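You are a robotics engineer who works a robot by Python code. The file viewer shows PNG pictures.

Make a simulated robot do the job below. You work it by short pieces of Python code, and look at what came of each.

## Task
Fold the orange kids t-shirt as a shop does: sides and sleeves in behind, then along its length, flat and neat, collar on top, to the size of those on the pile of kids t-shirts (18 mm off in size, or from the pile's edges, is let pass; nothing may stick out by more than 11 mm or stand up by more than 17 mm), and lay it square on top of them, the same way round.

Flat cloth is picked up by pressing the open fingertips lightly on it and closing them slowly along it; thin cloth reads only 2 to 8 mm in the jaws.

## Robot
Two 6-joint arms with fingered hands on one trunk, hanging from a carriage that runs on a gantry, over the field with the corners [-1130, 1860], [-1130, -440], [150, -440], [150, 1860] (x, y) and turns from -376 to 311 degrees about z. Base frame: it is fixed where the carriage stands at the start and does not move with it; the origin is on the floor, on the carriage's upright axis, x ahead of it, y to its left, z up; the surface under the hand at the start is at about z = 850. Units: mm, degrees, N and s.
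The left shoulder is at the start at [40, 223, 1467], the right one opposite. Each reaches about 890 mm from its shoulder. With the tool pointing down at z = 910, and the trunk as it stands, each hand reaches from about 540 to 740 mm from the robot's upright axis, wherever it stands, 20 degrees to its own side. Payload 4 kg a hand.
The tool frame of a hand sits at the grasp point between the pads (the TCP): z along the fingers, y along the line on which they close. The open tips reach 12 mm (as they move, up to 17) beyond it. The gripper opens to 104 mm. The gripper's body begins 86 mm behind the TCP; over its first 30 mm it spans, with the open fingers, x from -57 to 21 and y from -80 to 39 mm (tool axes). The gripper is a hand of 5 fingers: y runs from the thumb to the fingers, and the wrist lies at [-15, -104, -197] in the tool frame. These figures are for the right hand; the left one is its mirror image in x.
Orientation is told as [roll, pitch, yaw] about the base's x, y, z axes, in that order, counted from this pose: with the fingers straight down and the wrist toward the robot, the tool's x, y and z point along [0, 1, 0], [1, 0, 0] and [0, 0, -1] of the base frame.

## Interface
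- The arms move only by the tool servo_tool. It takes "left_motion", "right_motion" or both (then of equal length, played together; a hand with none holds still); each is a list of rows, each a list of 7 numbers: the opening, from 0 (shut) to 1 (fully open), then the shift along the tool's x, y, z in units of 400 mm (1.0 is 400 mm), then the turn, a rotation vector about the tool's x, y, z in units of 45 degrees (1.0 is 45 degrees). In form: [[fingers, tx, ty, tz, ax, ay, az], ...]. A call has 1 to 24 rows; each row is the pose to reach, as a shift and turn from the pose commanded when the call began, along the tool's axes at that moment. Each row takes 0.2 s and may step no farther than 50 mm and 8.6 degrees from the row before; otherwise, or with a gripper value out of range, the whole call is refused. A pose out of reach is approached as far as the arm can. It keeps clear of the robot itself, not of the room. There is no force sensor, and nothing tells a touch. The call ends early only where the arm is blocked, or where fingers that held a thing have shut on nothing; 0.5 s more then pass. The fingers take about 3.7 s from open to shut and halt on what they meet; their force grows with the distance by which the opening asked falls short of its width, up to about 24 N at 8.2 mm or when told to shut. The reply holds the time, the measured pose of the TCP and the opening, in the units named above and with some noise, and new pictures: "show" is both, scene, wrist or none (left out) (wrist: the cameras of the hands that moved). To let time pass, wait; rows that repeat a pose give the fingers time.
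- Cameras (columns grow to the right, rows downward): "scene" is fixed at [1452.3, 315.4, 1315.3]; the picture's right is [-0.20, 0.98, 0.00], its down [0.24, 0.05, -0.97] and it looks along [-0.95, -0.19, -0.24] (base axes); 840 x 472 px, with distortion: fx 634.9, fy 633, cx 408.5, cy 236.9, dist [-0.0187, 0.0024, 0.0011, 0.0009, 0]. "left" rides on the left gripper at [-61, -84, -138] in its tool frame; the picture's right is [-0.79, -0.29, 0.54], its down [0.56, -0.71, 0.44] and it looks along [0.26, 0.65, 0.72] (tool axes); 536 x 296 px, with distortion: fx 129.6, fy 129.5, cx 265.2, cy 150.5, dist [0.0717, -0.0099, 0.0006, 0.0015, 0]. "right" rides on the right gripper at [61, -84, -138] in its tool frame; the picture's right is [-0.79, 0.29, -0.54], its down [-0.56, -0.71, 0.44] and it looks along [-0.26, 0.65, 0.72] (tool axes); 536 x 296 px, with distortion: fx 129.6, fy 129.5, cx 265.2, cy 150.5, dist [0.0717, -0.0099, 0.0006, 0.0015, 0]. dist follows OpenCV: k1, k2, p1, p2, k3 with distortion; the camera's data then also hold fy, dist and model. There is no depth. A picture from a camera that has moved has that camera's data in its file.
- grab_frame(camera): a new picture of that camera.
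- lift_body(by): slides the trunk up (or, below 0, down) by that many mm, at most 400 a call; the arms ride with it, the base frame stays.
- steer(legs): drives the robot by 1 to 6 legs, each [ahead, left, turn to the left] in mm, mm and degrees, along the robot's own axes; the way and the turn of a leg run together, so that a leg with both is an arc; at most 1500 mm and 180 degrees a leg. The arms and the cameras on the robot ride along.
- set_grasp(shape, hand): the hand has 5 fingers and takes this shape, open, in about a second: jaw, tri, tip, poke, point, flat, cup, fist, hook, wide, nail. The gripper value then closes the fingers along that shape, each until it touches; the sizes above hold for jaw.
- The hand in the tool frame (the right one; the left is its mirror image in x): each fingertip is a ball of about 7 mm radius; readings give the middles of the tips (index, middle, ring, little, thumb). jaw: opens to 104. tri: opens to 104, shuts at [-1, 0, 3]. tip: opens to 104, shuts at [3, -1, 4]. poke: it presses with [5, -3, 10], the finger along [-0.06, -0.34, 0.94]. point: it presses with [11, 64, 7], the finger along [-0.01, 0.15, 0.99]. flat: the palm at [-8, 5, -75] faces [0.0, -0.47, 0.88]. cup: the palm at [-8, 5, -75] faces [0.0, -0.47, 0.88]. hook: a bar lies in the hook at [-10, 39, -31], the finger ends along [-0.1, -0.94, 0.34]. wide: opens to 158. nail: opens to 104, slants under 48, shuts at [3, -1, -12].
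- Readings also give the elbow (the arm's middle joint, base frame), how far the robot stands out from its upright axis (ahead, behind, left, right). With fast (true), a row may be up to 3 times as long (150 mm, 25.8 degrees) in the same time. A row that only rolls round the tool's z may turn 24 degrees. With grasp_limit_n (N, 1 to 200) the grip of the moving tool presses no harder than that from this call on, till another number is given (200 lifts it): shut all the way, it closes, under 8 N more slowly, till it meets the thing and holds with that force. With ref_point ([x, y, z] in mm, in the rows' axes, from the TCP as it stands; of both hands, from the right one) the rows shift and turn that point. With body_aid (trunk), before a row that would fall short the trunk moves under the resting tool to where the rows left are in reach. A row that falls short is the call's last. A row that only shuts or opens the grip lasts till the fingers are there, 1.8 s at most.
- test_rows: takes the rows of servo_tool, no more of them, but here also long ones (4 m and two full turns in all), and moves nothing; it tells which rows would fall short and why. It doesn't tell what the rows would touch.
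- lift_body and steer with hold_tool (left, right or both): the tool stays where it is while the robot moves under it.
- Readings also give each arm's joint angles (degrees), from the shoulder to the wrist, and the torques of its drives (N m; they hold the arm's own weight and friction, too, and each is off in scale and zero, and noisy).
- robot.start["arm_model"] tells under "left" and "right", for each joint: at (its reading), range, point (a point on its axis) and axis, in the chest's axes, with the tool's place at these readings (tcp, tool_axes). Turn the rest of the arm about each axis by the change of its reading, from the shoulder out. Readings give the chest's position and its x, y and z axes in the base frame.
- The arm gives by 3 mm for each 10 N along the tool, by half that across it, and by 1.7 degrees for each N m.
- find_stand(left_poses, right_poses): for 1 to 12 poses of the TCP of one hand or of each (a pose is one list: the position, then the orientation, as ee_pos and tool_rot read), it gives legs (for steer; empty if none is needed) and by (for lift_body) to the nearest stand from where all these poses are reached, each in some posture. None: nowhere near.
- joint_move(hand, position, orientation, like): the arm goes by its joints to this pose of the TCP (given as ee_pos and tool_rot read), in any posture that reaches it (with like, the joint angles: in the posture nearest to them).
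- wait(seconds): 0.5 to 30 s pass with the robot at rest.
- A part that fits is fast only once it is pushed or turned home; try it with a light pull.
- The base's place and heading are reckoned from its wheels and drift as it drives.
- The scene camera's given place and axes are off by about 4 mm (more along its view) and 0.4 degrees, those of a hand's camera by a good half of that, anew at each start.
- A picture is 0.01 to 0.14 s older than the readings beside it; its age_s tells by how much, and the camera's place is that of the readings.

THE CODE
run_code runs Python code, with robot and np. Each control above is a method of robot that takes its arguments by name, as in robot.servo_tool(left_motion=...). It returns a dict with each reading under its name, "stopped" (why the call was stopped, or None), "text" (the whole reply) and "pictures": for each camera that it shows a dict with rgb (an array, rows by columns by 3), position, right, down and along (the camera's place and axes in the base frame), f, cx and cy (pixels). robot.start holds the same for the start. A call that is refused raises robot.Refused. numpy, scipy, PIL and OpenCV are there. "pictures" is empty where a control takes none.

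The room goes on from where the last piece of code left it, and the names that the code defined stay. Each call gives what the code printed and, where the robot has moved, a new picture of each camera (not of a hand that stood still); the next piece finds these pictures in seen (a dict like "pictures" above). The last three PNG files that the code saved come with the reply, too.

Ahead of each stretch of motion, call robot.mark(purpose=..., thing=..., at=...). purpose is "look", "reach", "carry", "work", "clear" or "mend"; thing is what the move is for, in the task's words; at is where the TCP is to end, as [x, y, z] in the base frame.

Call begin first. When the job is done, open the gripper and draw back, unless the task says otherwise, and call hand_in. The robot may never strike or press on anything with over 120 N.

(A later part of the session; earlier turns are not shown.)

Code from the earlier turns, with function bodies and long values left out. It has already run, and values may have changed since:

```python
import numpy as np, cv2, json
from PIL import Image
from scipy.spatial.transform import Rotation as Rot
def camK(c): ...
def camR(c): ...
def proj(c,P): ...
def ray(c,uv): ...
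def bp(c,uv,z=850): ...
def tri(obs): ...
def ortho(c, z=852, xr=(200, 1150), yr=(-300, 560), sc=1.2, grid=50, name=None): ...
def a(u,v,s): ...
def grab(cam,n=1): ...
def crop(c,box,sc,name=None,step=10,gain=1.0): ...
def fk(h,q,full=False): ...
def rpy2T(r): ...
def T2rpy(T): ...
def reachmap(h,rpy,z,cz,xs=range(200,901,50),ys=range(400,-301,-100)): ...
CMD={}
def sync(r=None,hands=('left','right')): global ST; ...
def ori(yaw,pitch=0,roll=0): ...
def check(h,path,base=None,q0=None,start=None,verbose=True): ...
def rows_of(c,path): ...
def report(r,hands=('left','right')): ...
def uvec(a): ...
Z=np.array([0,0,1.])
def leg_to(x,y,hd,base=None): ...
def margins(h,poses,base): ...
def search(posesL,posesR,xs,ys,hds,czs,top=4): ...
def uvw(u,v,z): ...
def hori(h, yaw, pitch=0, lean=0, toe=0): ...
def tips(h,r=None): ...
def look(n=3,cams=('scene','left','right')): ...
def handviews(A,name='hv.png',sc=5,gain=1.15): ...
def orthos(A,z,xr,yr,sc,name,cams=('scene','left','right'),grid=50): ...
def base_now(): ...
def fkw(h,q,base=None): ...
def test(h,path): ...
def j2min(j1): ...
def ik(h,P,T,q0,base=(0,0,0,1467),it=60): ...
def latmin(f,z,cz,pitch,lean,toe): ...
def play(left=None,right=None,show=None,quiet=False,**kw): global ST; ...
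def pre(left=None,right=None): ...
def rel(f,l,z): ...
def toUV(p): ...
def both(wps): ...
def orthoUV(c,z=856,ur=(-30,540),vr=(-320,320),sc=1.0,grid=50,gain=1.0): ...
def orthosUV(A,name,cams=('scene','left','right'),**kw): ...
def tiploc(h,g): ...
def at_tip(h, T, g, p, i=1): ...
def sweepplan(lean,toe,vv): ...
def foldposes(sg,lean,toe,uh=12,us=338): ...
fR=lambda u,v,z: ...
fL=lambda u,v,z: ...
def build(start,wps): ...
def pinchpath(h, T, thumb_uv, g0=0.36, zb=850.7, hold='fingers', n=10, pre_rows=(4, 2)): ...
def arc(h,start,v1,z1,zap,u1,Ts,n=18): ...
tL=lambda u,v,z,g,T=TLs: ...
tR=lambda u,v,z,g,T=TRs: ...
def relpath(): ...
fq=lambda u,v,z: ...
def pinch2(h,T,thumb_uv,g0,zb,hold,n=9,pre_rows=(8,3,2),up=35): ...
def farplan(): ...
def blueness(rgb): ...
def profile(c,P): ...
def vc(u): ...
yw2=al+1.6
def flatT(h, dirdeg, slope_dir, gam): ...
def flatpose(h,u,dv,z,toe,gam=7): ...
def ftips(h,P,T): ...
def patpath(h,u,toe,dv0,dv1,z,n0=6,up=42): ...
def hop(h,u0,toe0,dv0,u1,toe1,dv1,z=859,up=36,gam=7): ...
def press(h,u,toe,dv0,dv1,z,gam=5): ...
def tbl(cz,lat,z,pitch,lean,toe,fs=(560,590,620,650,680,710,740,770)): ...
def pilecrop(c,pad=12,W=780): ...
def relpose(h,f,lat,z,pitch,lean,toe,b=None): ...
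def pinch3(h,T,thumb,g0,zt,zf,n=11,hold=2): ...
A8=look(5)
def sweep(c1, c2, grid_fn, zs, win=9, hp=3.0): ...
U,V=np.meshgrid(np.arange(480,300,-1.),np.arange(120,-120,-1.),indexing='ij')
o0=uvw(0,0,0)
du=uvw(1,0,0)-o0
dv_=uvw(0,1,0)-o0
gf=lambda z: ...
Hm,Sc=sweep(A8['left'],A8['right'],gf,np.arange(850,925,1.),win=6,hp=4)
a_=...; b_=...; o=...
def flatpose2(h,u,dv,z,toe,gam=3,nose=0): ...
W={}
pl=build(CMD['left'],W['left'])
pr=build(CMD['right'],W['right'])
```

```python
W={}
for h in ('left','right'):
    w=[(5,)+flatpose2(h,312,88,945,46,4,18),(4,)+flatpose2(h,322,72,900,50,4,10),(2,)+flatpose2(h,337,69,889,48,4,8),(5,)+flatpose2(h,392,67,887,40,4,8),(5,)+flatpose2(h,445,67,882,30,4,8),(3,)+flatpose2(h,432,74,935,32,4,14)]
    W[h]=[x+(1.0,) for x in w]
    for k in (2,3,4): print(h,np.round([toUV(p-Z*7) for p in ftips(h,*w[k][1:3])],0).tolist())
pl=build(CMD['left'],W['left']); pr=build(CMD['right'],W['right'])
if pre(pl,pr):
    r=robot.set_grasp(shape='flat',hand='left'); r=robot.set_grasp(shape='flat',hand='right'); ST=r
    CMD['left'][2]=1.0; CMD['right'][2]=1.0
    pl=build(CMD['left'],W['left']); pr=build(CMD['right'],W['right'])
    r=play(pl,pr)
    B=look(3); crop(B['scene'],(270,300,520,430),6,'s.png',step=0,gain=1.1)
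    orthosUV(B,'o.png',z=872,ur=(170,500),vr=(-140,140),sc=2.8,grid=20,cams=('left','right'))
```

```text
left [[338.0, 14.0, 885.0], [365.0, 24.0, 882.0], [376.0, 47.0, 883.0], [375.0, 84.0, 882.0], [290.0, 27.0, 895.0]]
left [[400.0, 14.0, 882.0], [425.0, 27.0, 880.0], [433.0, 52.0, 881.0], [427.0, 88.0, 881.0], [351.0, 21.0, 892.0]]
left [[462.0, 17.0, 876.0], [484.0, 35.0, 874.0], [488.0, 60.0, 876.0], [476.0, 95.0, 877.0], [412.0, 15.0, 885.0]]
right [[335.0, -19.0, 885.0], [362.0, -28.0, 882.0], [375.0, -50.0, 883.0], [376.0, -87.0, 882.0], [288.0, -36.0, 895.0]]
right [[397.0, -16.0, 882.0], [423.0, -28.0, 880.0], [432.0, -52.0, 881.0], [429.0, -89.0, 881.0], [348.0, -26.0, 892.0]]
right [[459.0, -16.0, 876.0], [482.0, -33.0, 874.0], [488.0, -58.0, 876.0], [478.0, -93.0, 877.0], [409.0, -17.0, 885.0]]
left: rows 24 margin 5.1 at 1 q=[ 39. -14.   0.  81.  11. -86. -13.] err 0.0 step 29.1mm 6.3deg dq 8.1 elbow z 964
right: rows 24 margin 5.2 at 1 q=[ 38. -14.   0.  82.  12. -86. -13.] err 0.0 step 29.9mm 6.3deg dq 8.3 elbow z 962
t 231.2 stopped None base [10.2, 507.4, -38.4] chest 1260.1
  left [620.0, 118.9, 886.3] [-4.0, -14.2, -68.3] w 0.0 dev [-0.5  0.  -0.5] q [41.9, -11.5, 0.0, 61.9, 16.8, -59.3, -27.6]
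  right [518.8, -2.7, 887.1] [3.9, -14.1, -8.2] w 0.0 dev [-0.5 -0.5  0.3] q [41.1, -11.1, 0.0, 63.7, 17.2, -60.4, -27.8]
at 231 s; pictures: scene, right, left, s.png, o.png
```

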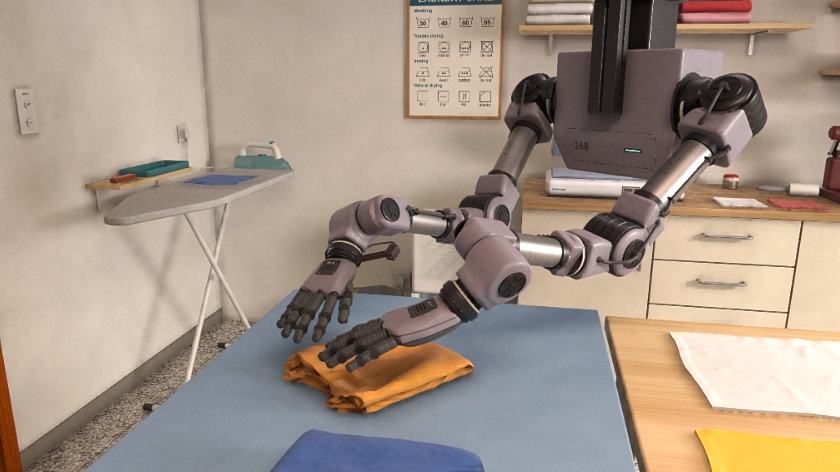

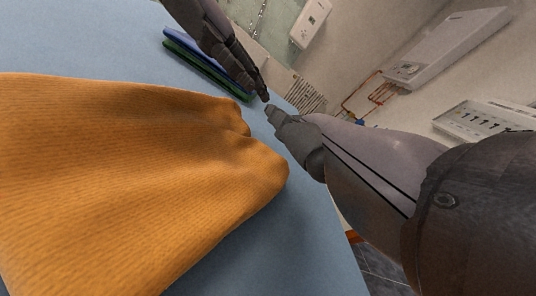

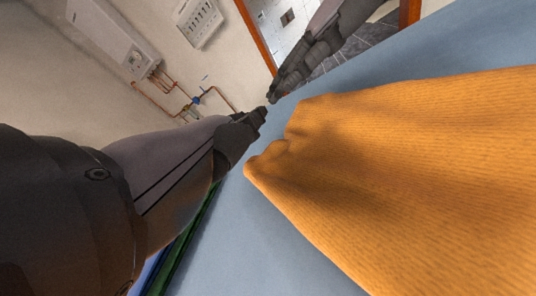

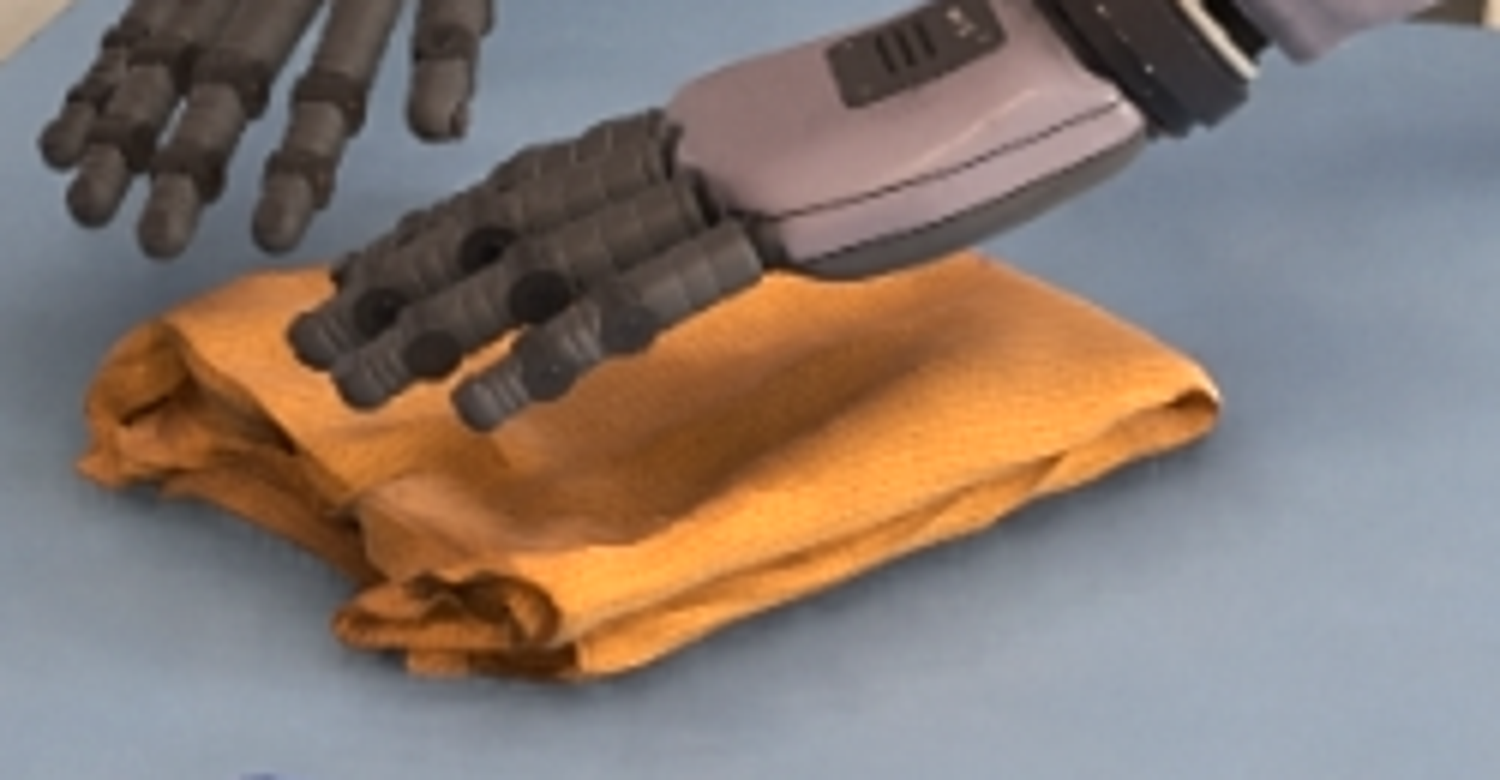

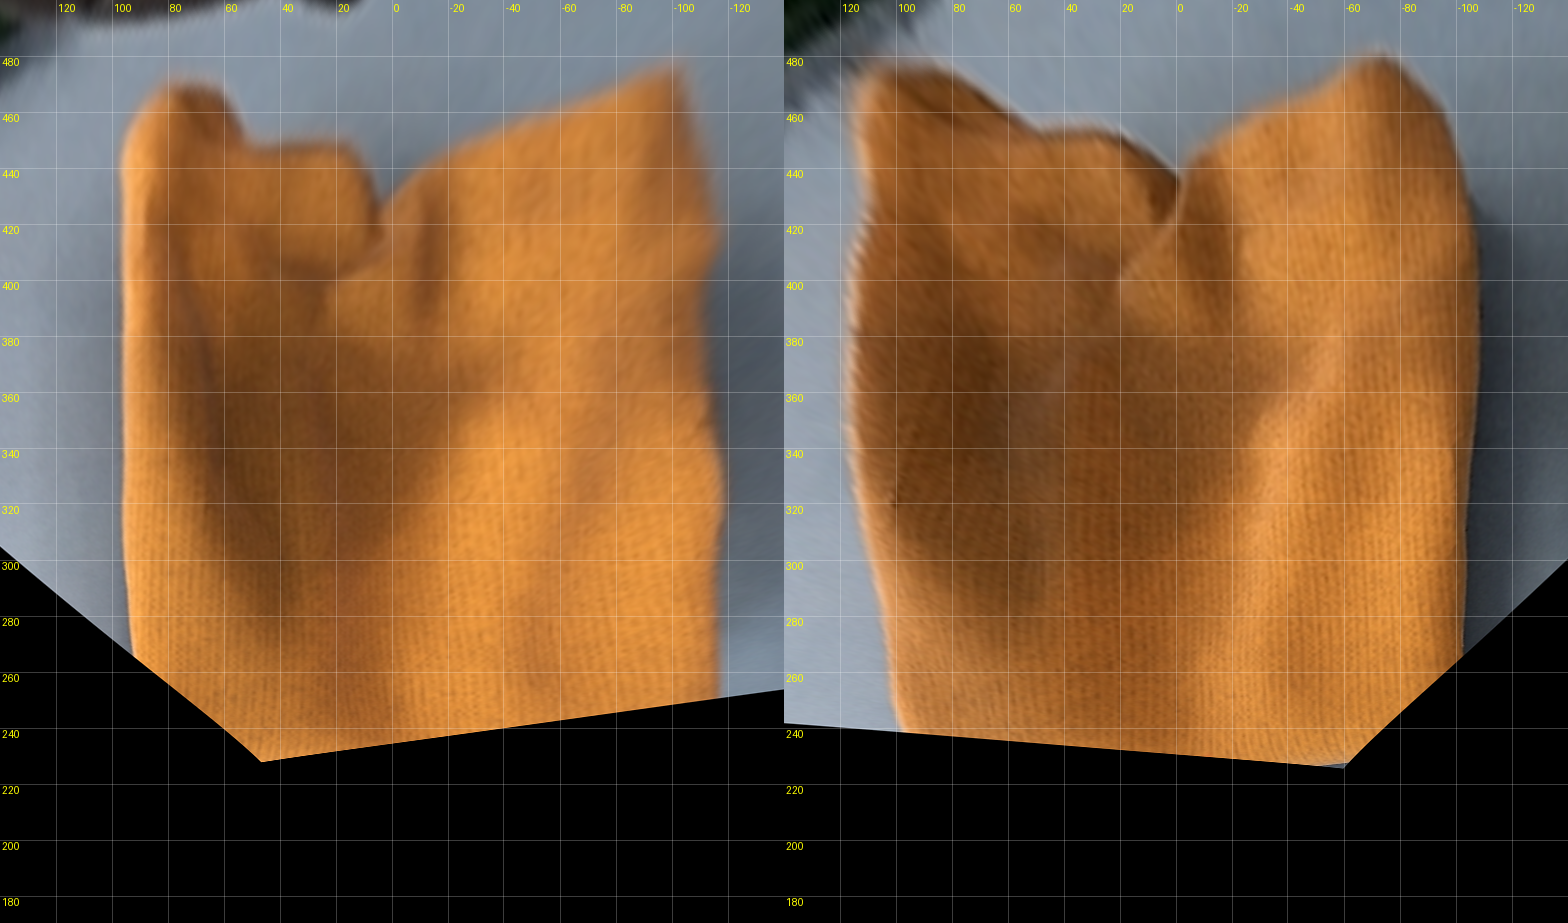

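```python
robot.mark(purpose="work",thing="orange kids t-shirt, press the hem end flat",at=[float(x) for x in flatpose2('left',410,72,866,40,4,0)[0]])
W={}
for h in ('left','right'):
    s=1 if h=='left' else -1
    w=[(3,)+flatpose2(h,412,72-4*s,895,40,4,3),(3,)+flatpose2(h,411,72+1*s,873,40,4,1),(3,)+flatpose2(h,411,72+1*s,863,40,4,1),(1,)+flatpose2(h,411,72+1*s,863,40,4,1),(3,)+flatpose2(h,411,72+1*s,895,40,4,2),(6,)+flatpose2(h,380,85,985,32,2,26)]
    W[h]=[x+(1.0,) for x in w]
    P,T=w[2][1:3]; print(h,np.round([toUV(p-Z*7) for p in ftips(h,P,T)],0).tolist(),'cam',toUV(P+T@np.array([-61*s,-84,-138])).round(0),'wrist',toUV(P+T@np.array([15*s,-104,-197])).round(0))
pl=build(CMD['left'],W['left']); pr=build(CMD['right'],W['right'])
if pre(pl,pr):
    r=play(pl,pr)
    B=look(4); crop(B['scene'],(270,300,520,430),6,'s.png',step=0,gain=1.1)
    orthosUV(B,'o.png',z=870,ur=(170,500),vr=(-140,140),sc=2.8,grid=20,cams=('left','right')); print([toUV(np.array(B[k]['position'])).round(0) for k in ('left','right')])
```

```text
left [[418.0, 20.0, 859.0], [444.0, 34.0, 860.0], [452.0, 58.0, 862.0], [446.0, 94.0, 861.0], [368.0, 27.0, 863.0]] cam [225. 115. 892.] wrist [237. 200. 940.]
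right [[416.0, -19.0, 859.0], [441.0, -32.0, 860.0], [451.0, -55.0, 862.0], [447.0, -92.0, 861.0], [366.0, -30.0, 863.0]] cam [ 228. -125.  892.] wrist [ 245. -209.  940.]
left: rows 19 margin 6.4 at 17 q=[ 39. -12.   0.  80.  14. -80. -19.] err 0.0 step 25.4mm 4.6deg dq 7.9 elbow z 1002
right: rows 19 margin 6.4 at 17 q=[ 38. -12.   0.  81.  15. -81. -19.] err 0.0 step 25.5mm 4.6deg dq 7.8 elbow z 998
t 235.5 stopped None base [10.2, 507.4, -38.4] chest 1260.1
  left [577.5, 162.0, 949.0] [-11.2, -4.2, -64.8] w 0.0 dev [-0.1 -0.4  0.2] q [40.4, -12.9, 0.0, 79.5, 12.8, -84.5, -14.9]
  right [466.6, 29.7, 949.2] [11.0, -4.1, -12.1] w 0.0 dev [-0.  -0.3  0.4] q [39.5, -12.6, 0.0, 81.2, 12.8, -85.4, -14.9]
[array([ 219.,   92., 1089.]), array([ 219., -104., 1090.])]
at 235 s; pictures: scene, right, left, s.png, o.png
```

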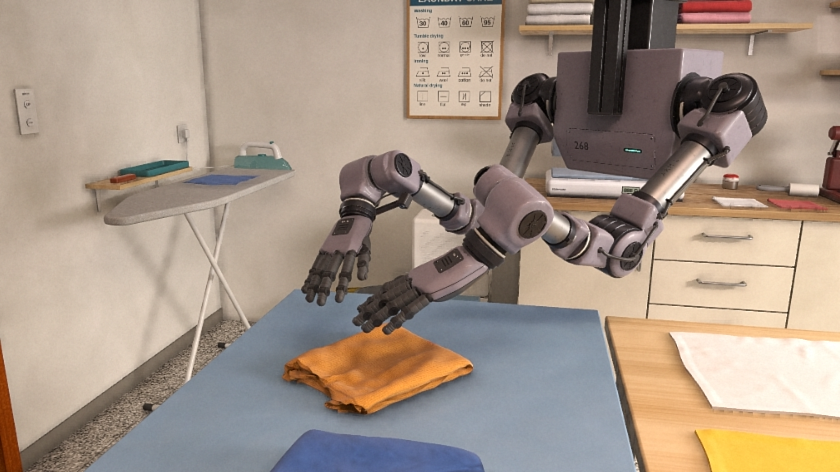

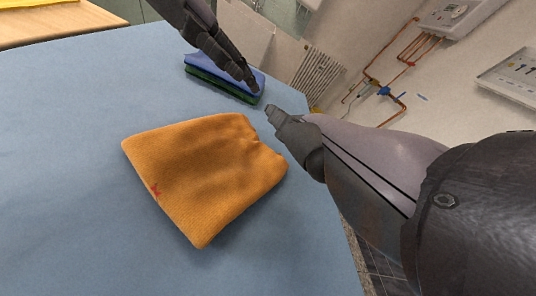

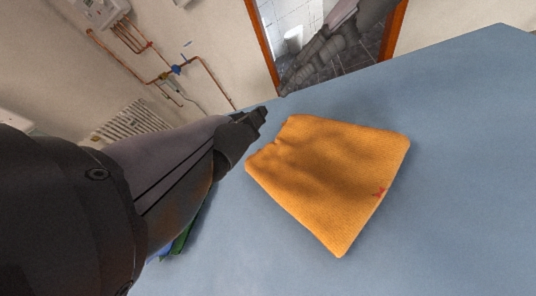

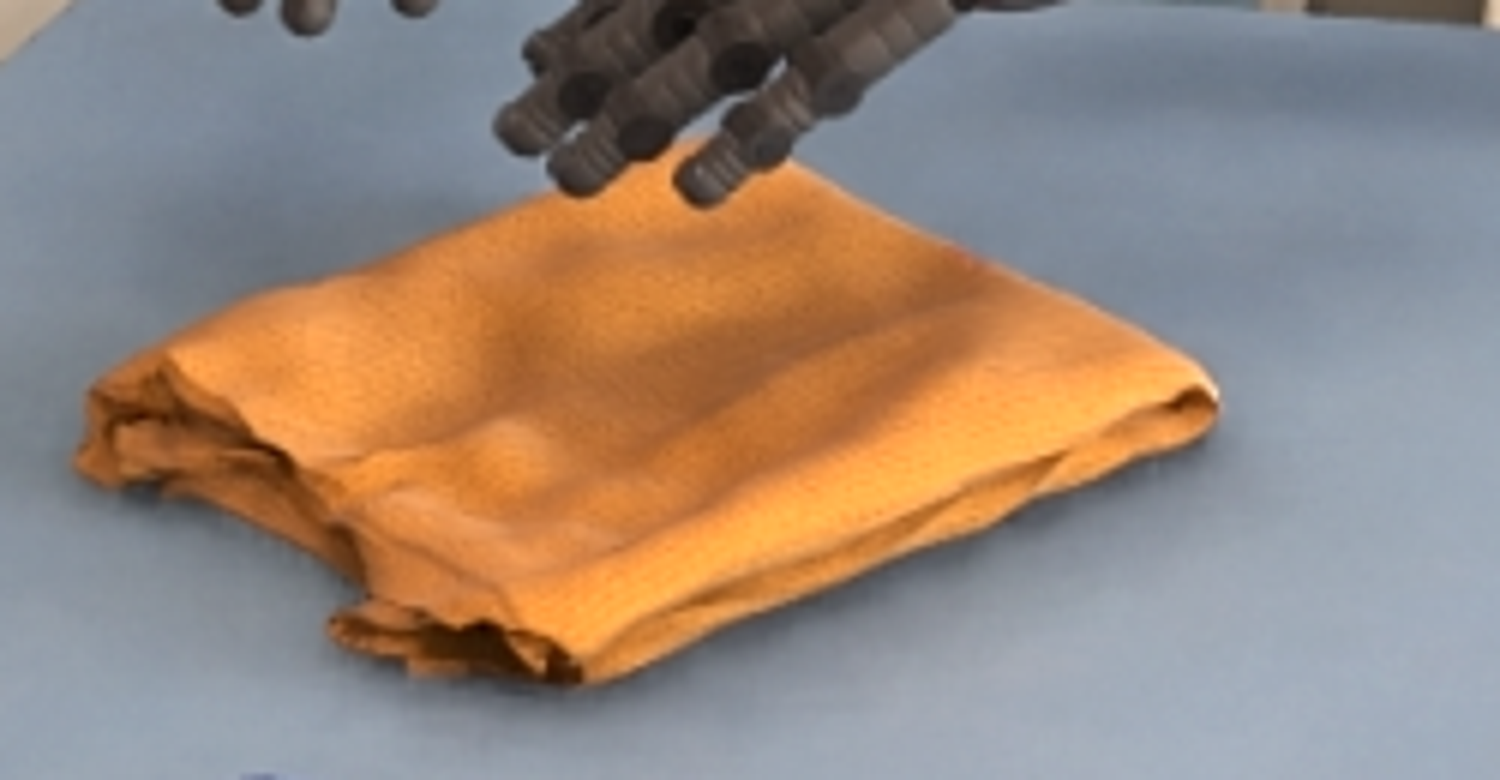

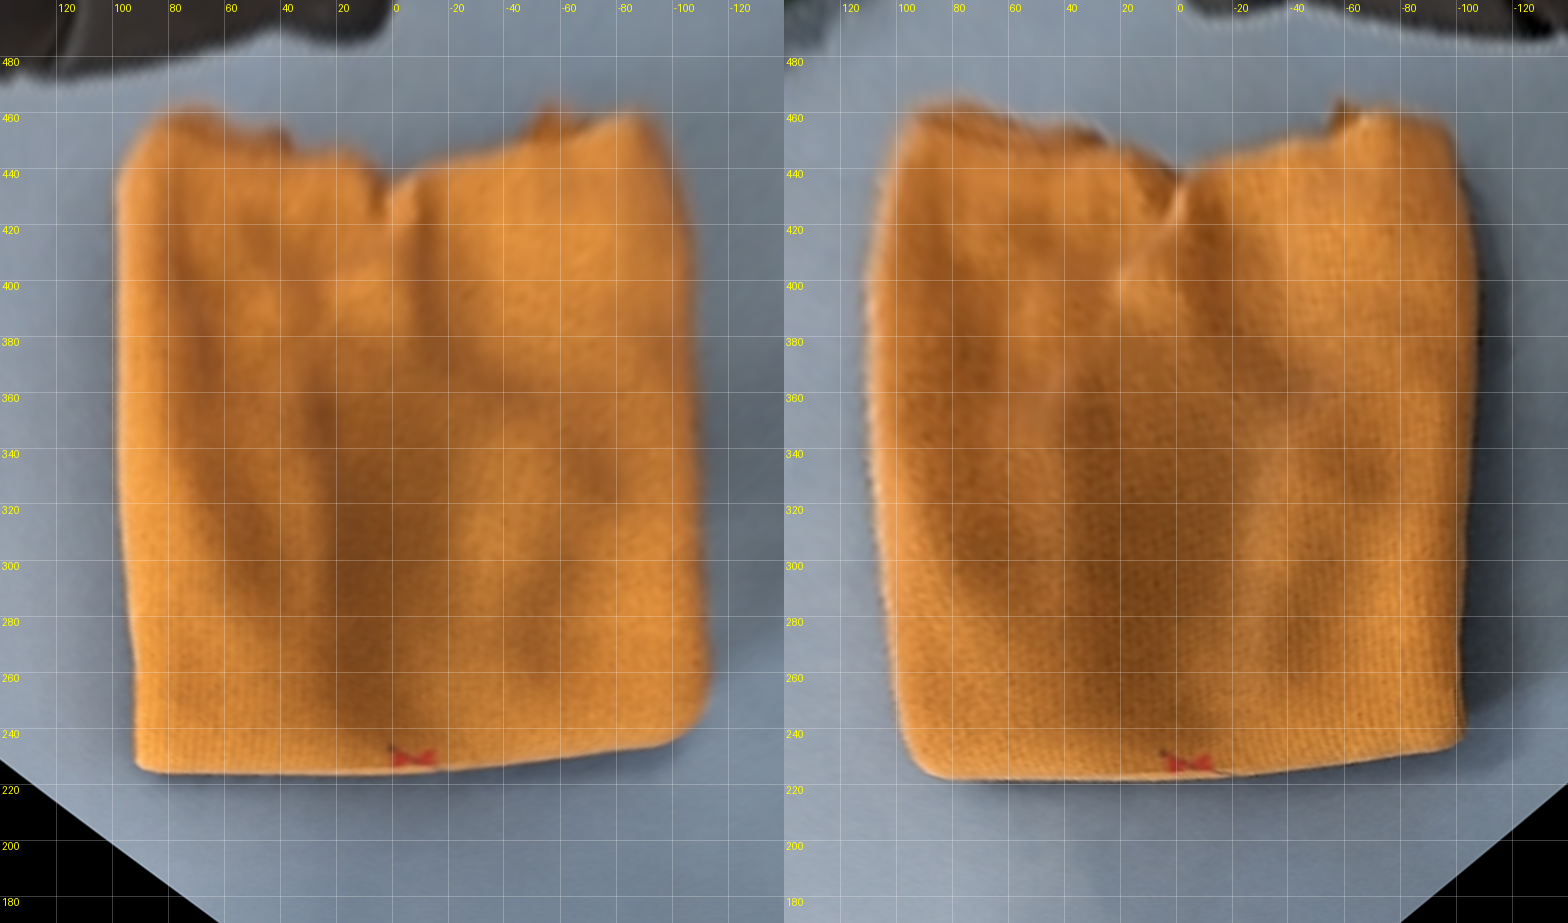

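```python
A10=look(6)
U,V=np.meshgrid(np.arange(480,200,-1.),np.arange(120,-120,-1.),indexing='ij')
gf=lambda z: o0+U[...,None]*du+V[...,None]*dv_+Z*z
Hm,Sc=sweep(A10['left'],A10['right'],gf,np.arange(852,905,1.),win=10,hp=8)
print('v   ',*[f'{v:5d}' for v in range(80,-91,-20)])
for u in range(440,230,-20): print(u,' ',*[(f'{Hm[480-u,120-v]-850:5.0f}' if Sc[480-u,120-v]>0.5 else '    .') for v in range(80,-91,-20)])
def Rz(a): return Rot.from_euler('z',a,degrees=True).as_matrix()
Cp=uvw(342,-3,0)
P0s,T0s=flatpose2('right',335,25,863,45,3,1); print(np.round([toUV(p-Z*7) for p in ftips('right',P0s,T0s)],0).tolist())
def slid(P,T,s,yc,xf=126,ang=39.0):
    Ce=np.array([xf+119,yc,0]); C=Cp+(Ce-Cp)*s; R=Rz(ang*s)
    return C+R@(P-Cp),R@T
for toe in (45,55):
  P0s,T0s=flatpose2('right',335,25,863,toe,3,1)
  for yc in (80,150,220):
    print(toe,yc,end=' '); check('right',[slid(P0s,T0s,s,yc)+(1,) for s in np.linspace(0,1,12)])
```

```text
v       80    60    40    20     0   -20   -40   -60   -80
440      29    24    18    20    21    22    28    30    30
420      32    28    23    21    22    21    18    29     .
400      33    28    23    21    22    19    17    26     .
380      34    24    23    22    21    18    15    24     .
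360      34    25    25    23     .    19    20     .     .
340      34    31    29    27     .    19    28    28    25
320      33    36    32    32     .    20    29    29    28
300       .    39    33    33     .    20    27    29    27
280      31    37    34    33     .    24    28    28    27
260      31    35     .    29    22    22    29    29    27
240       .     .     .     .     .     .     2     2     5
[[335.0, 25.0, 860.0], [362.0, 15.0, 860.0], [373.0, -8.0, 862.0], [373.0, -45.0, 860.0], [286.0, 10.0, 864.0]]
45 80 right: rows 12 margin 1.2 at 0 q=[ 23. -12.   0.  77.  35. -55. -55.] err 0.0 step 27.0mm 3.5deg dq 5.4 elbow z 936
45 150 right: rows 12 margin 1.2 at 0 q=[ 23. -12.   0.  77.  35. -55. -55.] err 0.0 step 26.9mm 3.5deg dq 5.2 elbow z 926
45 220 right: rows 12 margin 1.2 at 0 q=[ 23. -12.   0.  77.  35. -55. -55.] err 0.0 step 28.2mm 3.5deg dq 6.0 elbow z 918
55 80 right: rows 12 margin 7.6 at 0 q=[ 28.  -7.   0.  70.  46. -62. -63.] err 0.0 step 26.6mm 3.5deg dq 4.7 elbow z 952
55 150 right: rows 12 margin 7.6 at 0 q=[ 28.  -7.   0.  70.  46. -62. -63.] err 0.0 step 26.5mm 3.5deg dq 4.9 elbow z 938
55 220 right: rows 12 margin 7.6 at 0 q=[ 28.  -7.   0.  70.  46. -62. -63.] err 0.0 step 27.8mm 3.5deg dq 5.8 elbow z 924
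at 235 s; pictures: none, as the robot has not moved
```

```python
robot.mark(purpose="work",thing="orange kids t-shirt, press its middle flat",at=[float(x) for x in flatpose2('left',315,76,864,47,4,0)[0]])
PU={'left':305,'right':325}; PD={'left':78,'right':62}
W={}
for h in ('left','right'):
    u,d=PU[h],PD[h]
    w=[(5,)+flatpose2(h,u+8,d+4,912,47,4,4),(2,)+flatpose2(h,u,d,886,48,4,1),(4,)+flatpose2(h,u,d,863,48,4,0),(1,)+flatpose2(h,u,d,863,48,4,0)]
    W[h]=[x+(1.0,) for x in w]
    P,T=w[2][1:3]; print(h,np.round([toUV(p-Z*7) for p in ftips(h,P,T)],0).tolist())
pl=build(CMD['left'],W['left']); pr=build(CMD['right'],W['right'])
if pre(pl,pr):
    r=play(pl,pr)
    for h in ('left','right'): print(h,[toUV(p-Z*7).round(0).tolist() for p in tips(h)])
    B=look(3); crop(B['scene'],(270,300,560,430),5,'s.png',step=0,gain=1.1)
```

```text
left [[305.0, 22.0, 859.0], [332.0, 32.0, 860.0], [343.0, 55.0, 862.0], [343.0, 91.0, 861.0], [256.0, 36.0, 862.0]]
right [[322.0, -13.0, 859.0], [349.0, -21.0, 860.0], [362.0, -43.0, 862.0], [364.0, -80.0, 861.0], [274.0, -30.0, 862.0]]
left: rows 12 margin 5.7 at 2 q=[ 28.  -9.   0.  89.  25. -76. -33.] err 0.0 step 24.4mm 5.5deg dq 7.3 elbow z 945
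right: rows 12 margin 5.5 at 2 q=[ 29. -10.   0.  87.  25. -75. -33.] err 0.0 step 22.0mm 5.5deg dq 7.5 elbow z 953
t 238.3 stopped None base [10.2, 507.4, -38.4] chest 1260.1
  left [542.8, 200.0, 805.0] [2.7, -25.2, -87.7] w 0.0 dev [-0.  -0.7  0.9] q [18.6, -4.8, 0.0, 84.3, 42.6, -60.6, -56.9]
  right [448.2, 53.7, 805.0] [-3.0, -25.3, 11.1] w 95.8 dev [ 0.5 -1.   0.9] q [21.6, -6.0, 0.0, 79.7, 42.0, -59.0, -58.0]
left [[306.0, 22.0, 860.0], [332.0, 30.0, 862.0], [344.0, 55.0, 863.0], [344.0, 90.0, 865.0], [257.0, 38.0, 862.0]]
right [[324.0, -14.0, 860.0], [351.0, -21.0, 861.0], [364.0, -45.0, 863.0], [364.0, -80.0, 862.0], [275.0, -31.0, 863.0]]
at 239 s; pictures: scene, right, left, s.png
```

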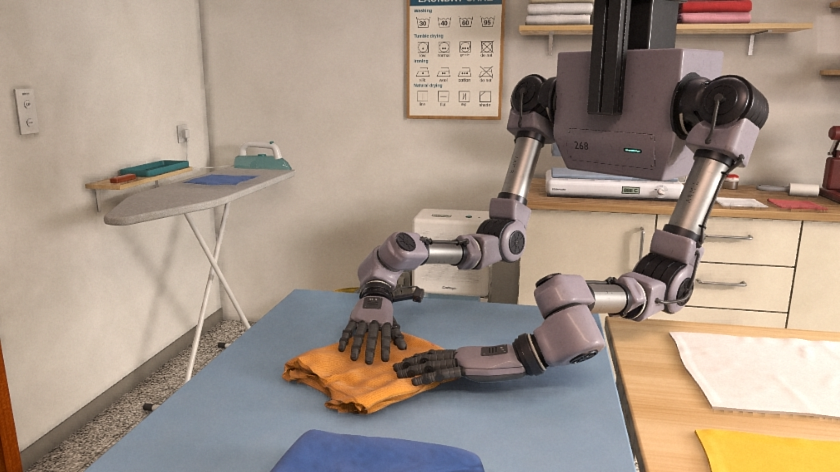

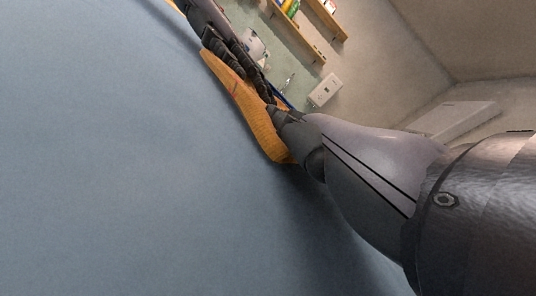

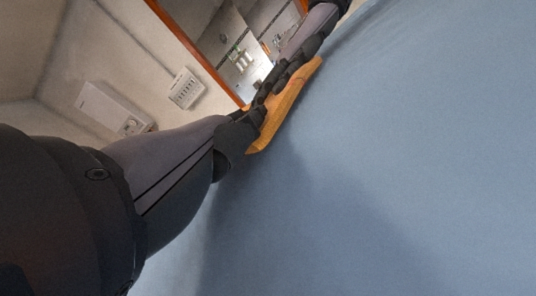

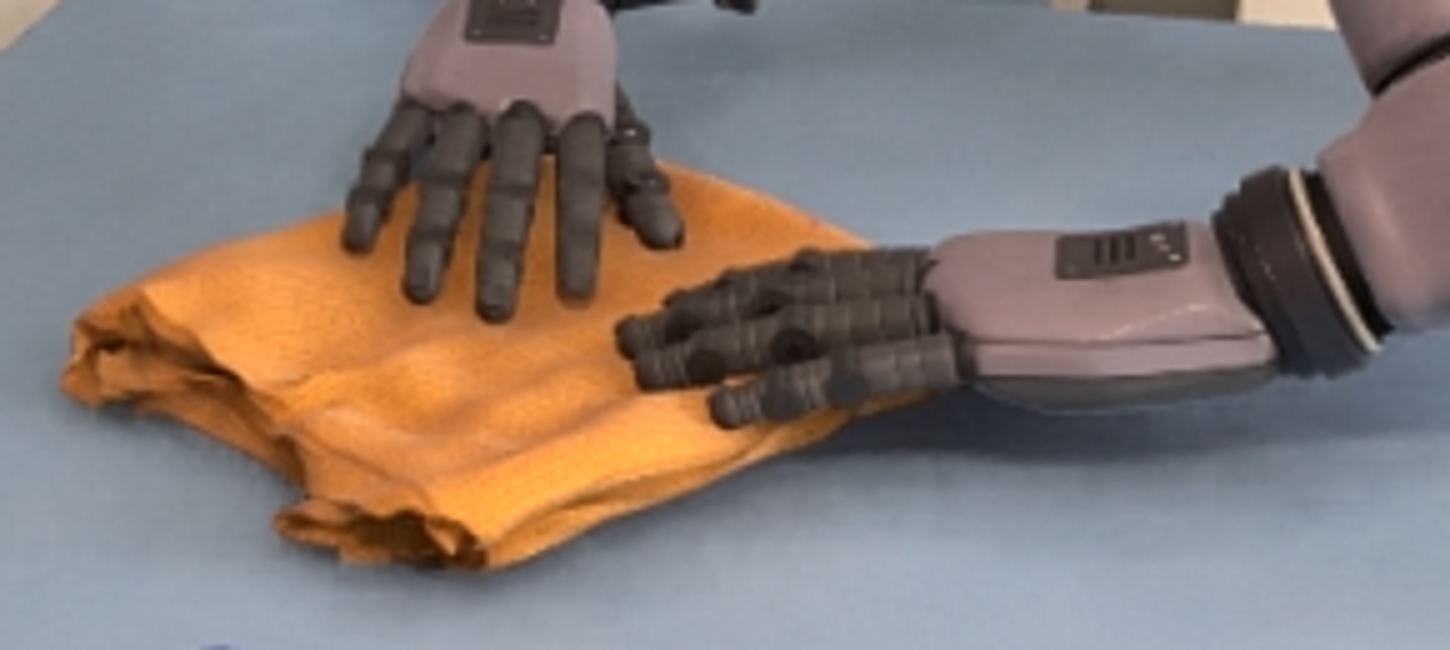

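```python
PS,TS=CMD['right'][0].copy(),CMD['right'][1].copy(); YC=160
robot.mark(purpose="carry",thing="folded orange kids t-shirt, slide its fold end over the table's edge to get a thumb under it",at=[float(x) for x in slid(PS,TS,1,YC)[0]])
def slide_rows(s0,s1,n,ease=True):
    out=[]
    for k in range(1,n+1):
        a=k/n; a=0.5*a+0.5*(1-np.cos(np.pi*a))/2 if ease else a
        out.append(slid(PS,TS,s0+(s1-s0)*a,YC)+(1.0,))
    return out
pr=[(PS,TS,1.0)]*3+slide_rows(0,0.35,9)
Pa,Ta=flatpose2('left',305,80,900,48,4,2); Pb,Tb=relpose('left',520,185,935,10,6,40); Pc,Tc=relpose('left',470,215,1000,0,10,35)
pl=build(CMD['left'],[(3,Pa,Ta,1.0),(5,Pb,Tb,1.0),(4,Pc,Tc,1.0)])
if pre(pl,pr):
    r=play(pl,pr)
    B=look(3); crop(B['scene'],(290,260,580,410),5,'s.png',step=0,gain=1.1)
    orthos(B,870,(100,650),(-100,350),1.6,'o.png',cams=('scene','left'),grid=50)
```

```text
left: rows 12 margin 2.5 at 11 q=[  22.   13.    0.  127.   44. -113.   -3.] err 0.0 step 37.9mm 3.4deg dq 6.6 elbow z 940
right: rows 12 margin 6.4 at 0 q=[ 21.  -6.   0.  80.  42. -59. -58.] err 0.0 step 13.5mm 1.9deg dq 2.5 elbow z 934
t 242.1 stopped None base [10.2, 507.4, -38.4] chest 1260.1
  left [509.8, 382.6, 999.8] [-10.0, -0.3, -73.2] w 0.0 dev [-0.5  0.  -0.2] q [21.4, 13.0, 0.0, 127.4, 44.3, -112.2, -2.5]
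  right [352.2, 60.7, 805.0] [-2.9, -25.2, 24.8] w 0.0 dev [-0.7 -0.4  0.9] q [13.7, 5.8, 0.0, 91.8, 59.5, -72.7, -64.3]
at 242 s; pictures: scene, right, left, s.png, o.png
```

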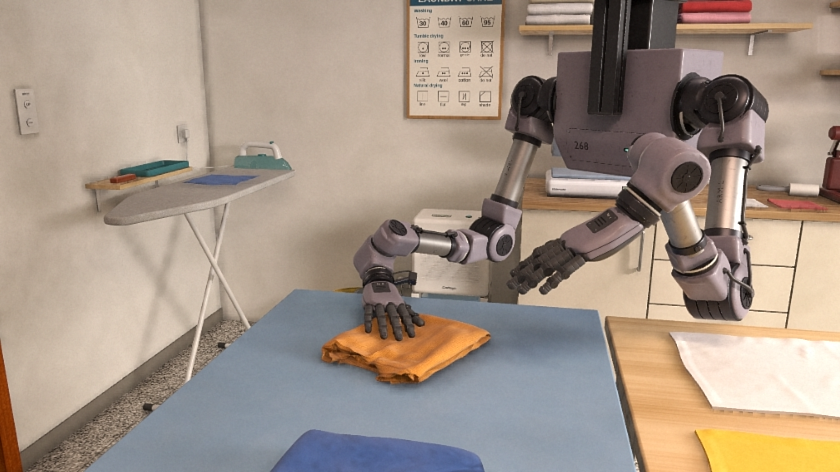

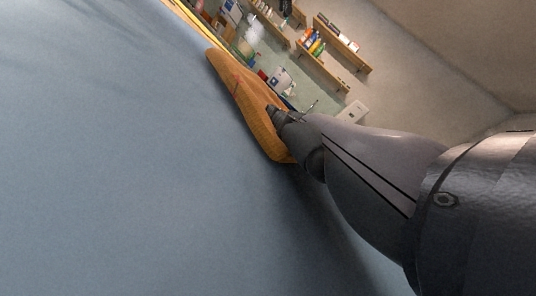

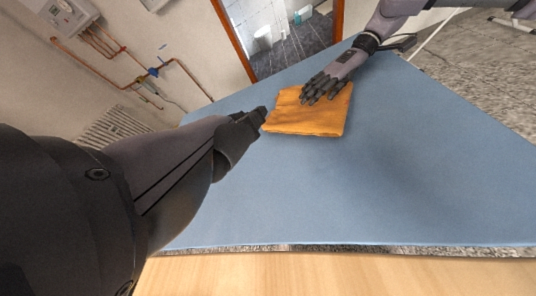

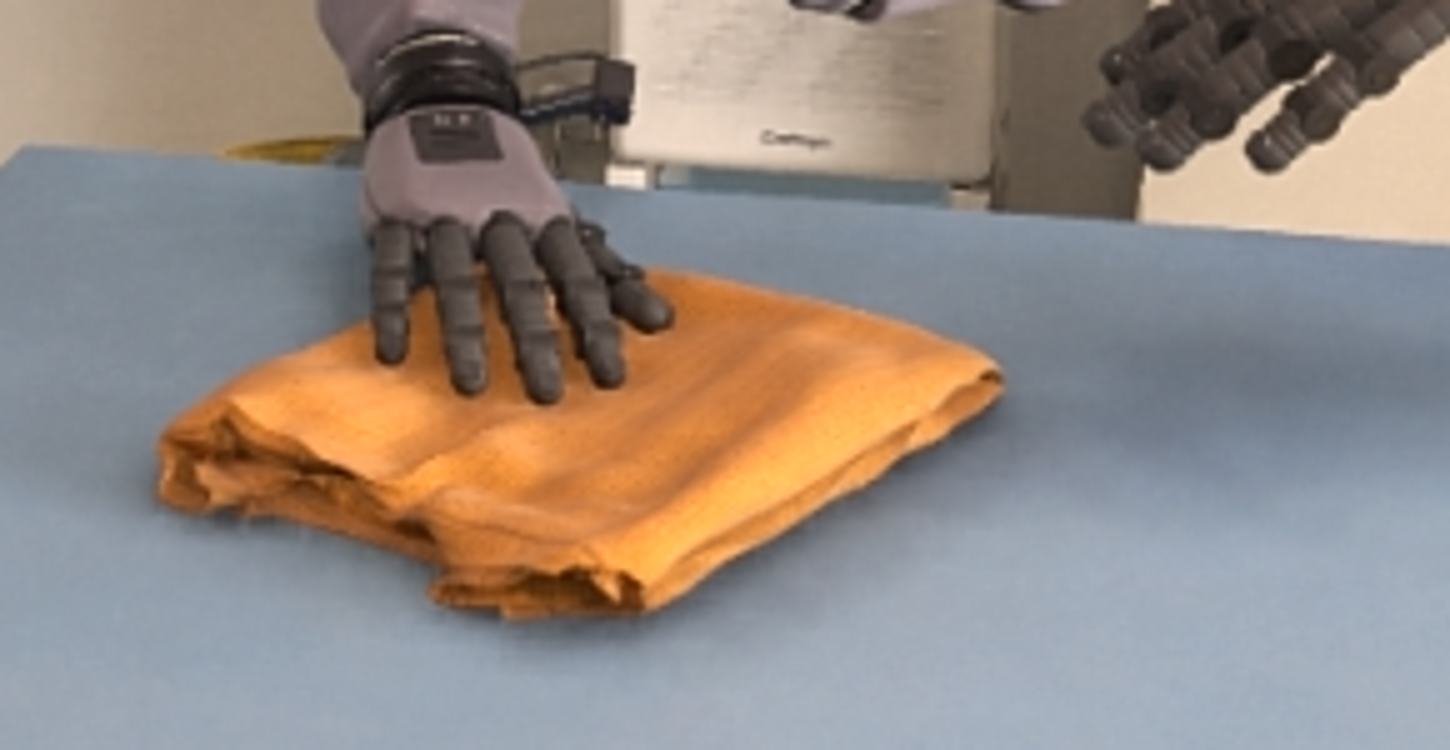

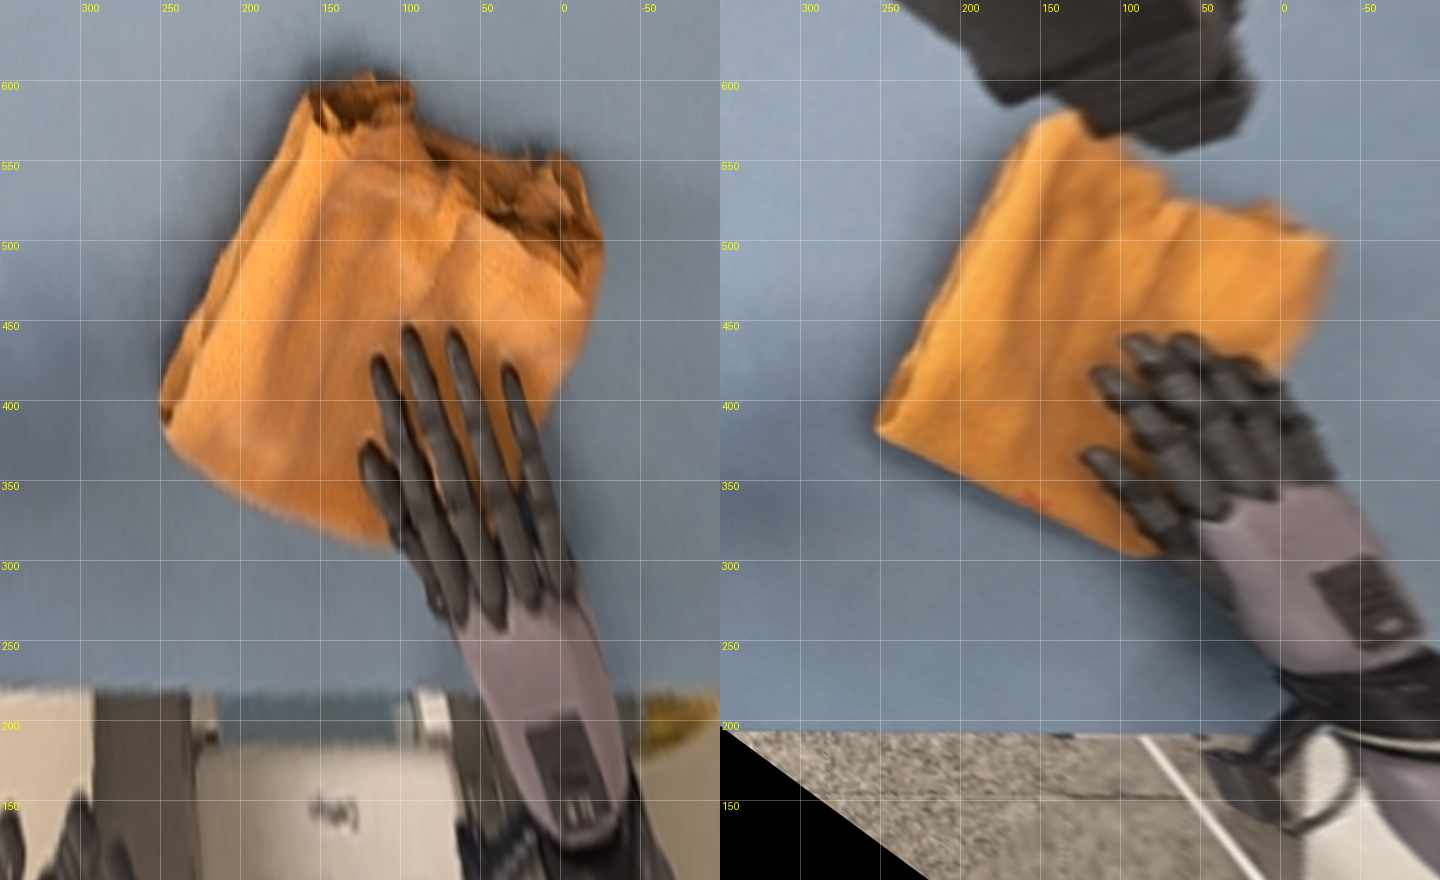

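```python
pr=slide_rows(0.35,1.0,16)
if pre(None,pr):
    r=play(None,pr)
    B=look(4); crop(B['scene'],(340,240,600,380),6,'s.png',step=0,gain=1.1)
    orthos(B,862,(80,420),(10,310),2.4,'o.png',cams=('scene','left'),grid=20)
    crop(B['right'],(130,0,400,220),4,'hv.png',step=0,gain=1.2)
    print(tips('right').round(0))
```

```text
right: rows 16 margin 17.4 at 0 q=[ 13.   6.   0.  92.  60. -73. -65.] err 0.0 step 13.2mm 2.0deg dq 2.5 elbow z 934
t 245.8 stopped None base [10.2, 507.4, -38.4] chest 1260.1
  right [189.1, 79.9, 804.7] [-2.9, -25.4, 49.8] w 0.0 dev [ 0.2 -1.   0.6] q [2.5, 27.7, 0.0, 100.1, 89.4, -87.3, -78.5]
[[226. 149. 867.]
 [252. 141. 869.]
 [265. 116. 870.]
 [266.  82. 872.]
 [176. 132. 871.]]
at 246 s; pictures: scene, right, s.png, o.png, hv.png
```

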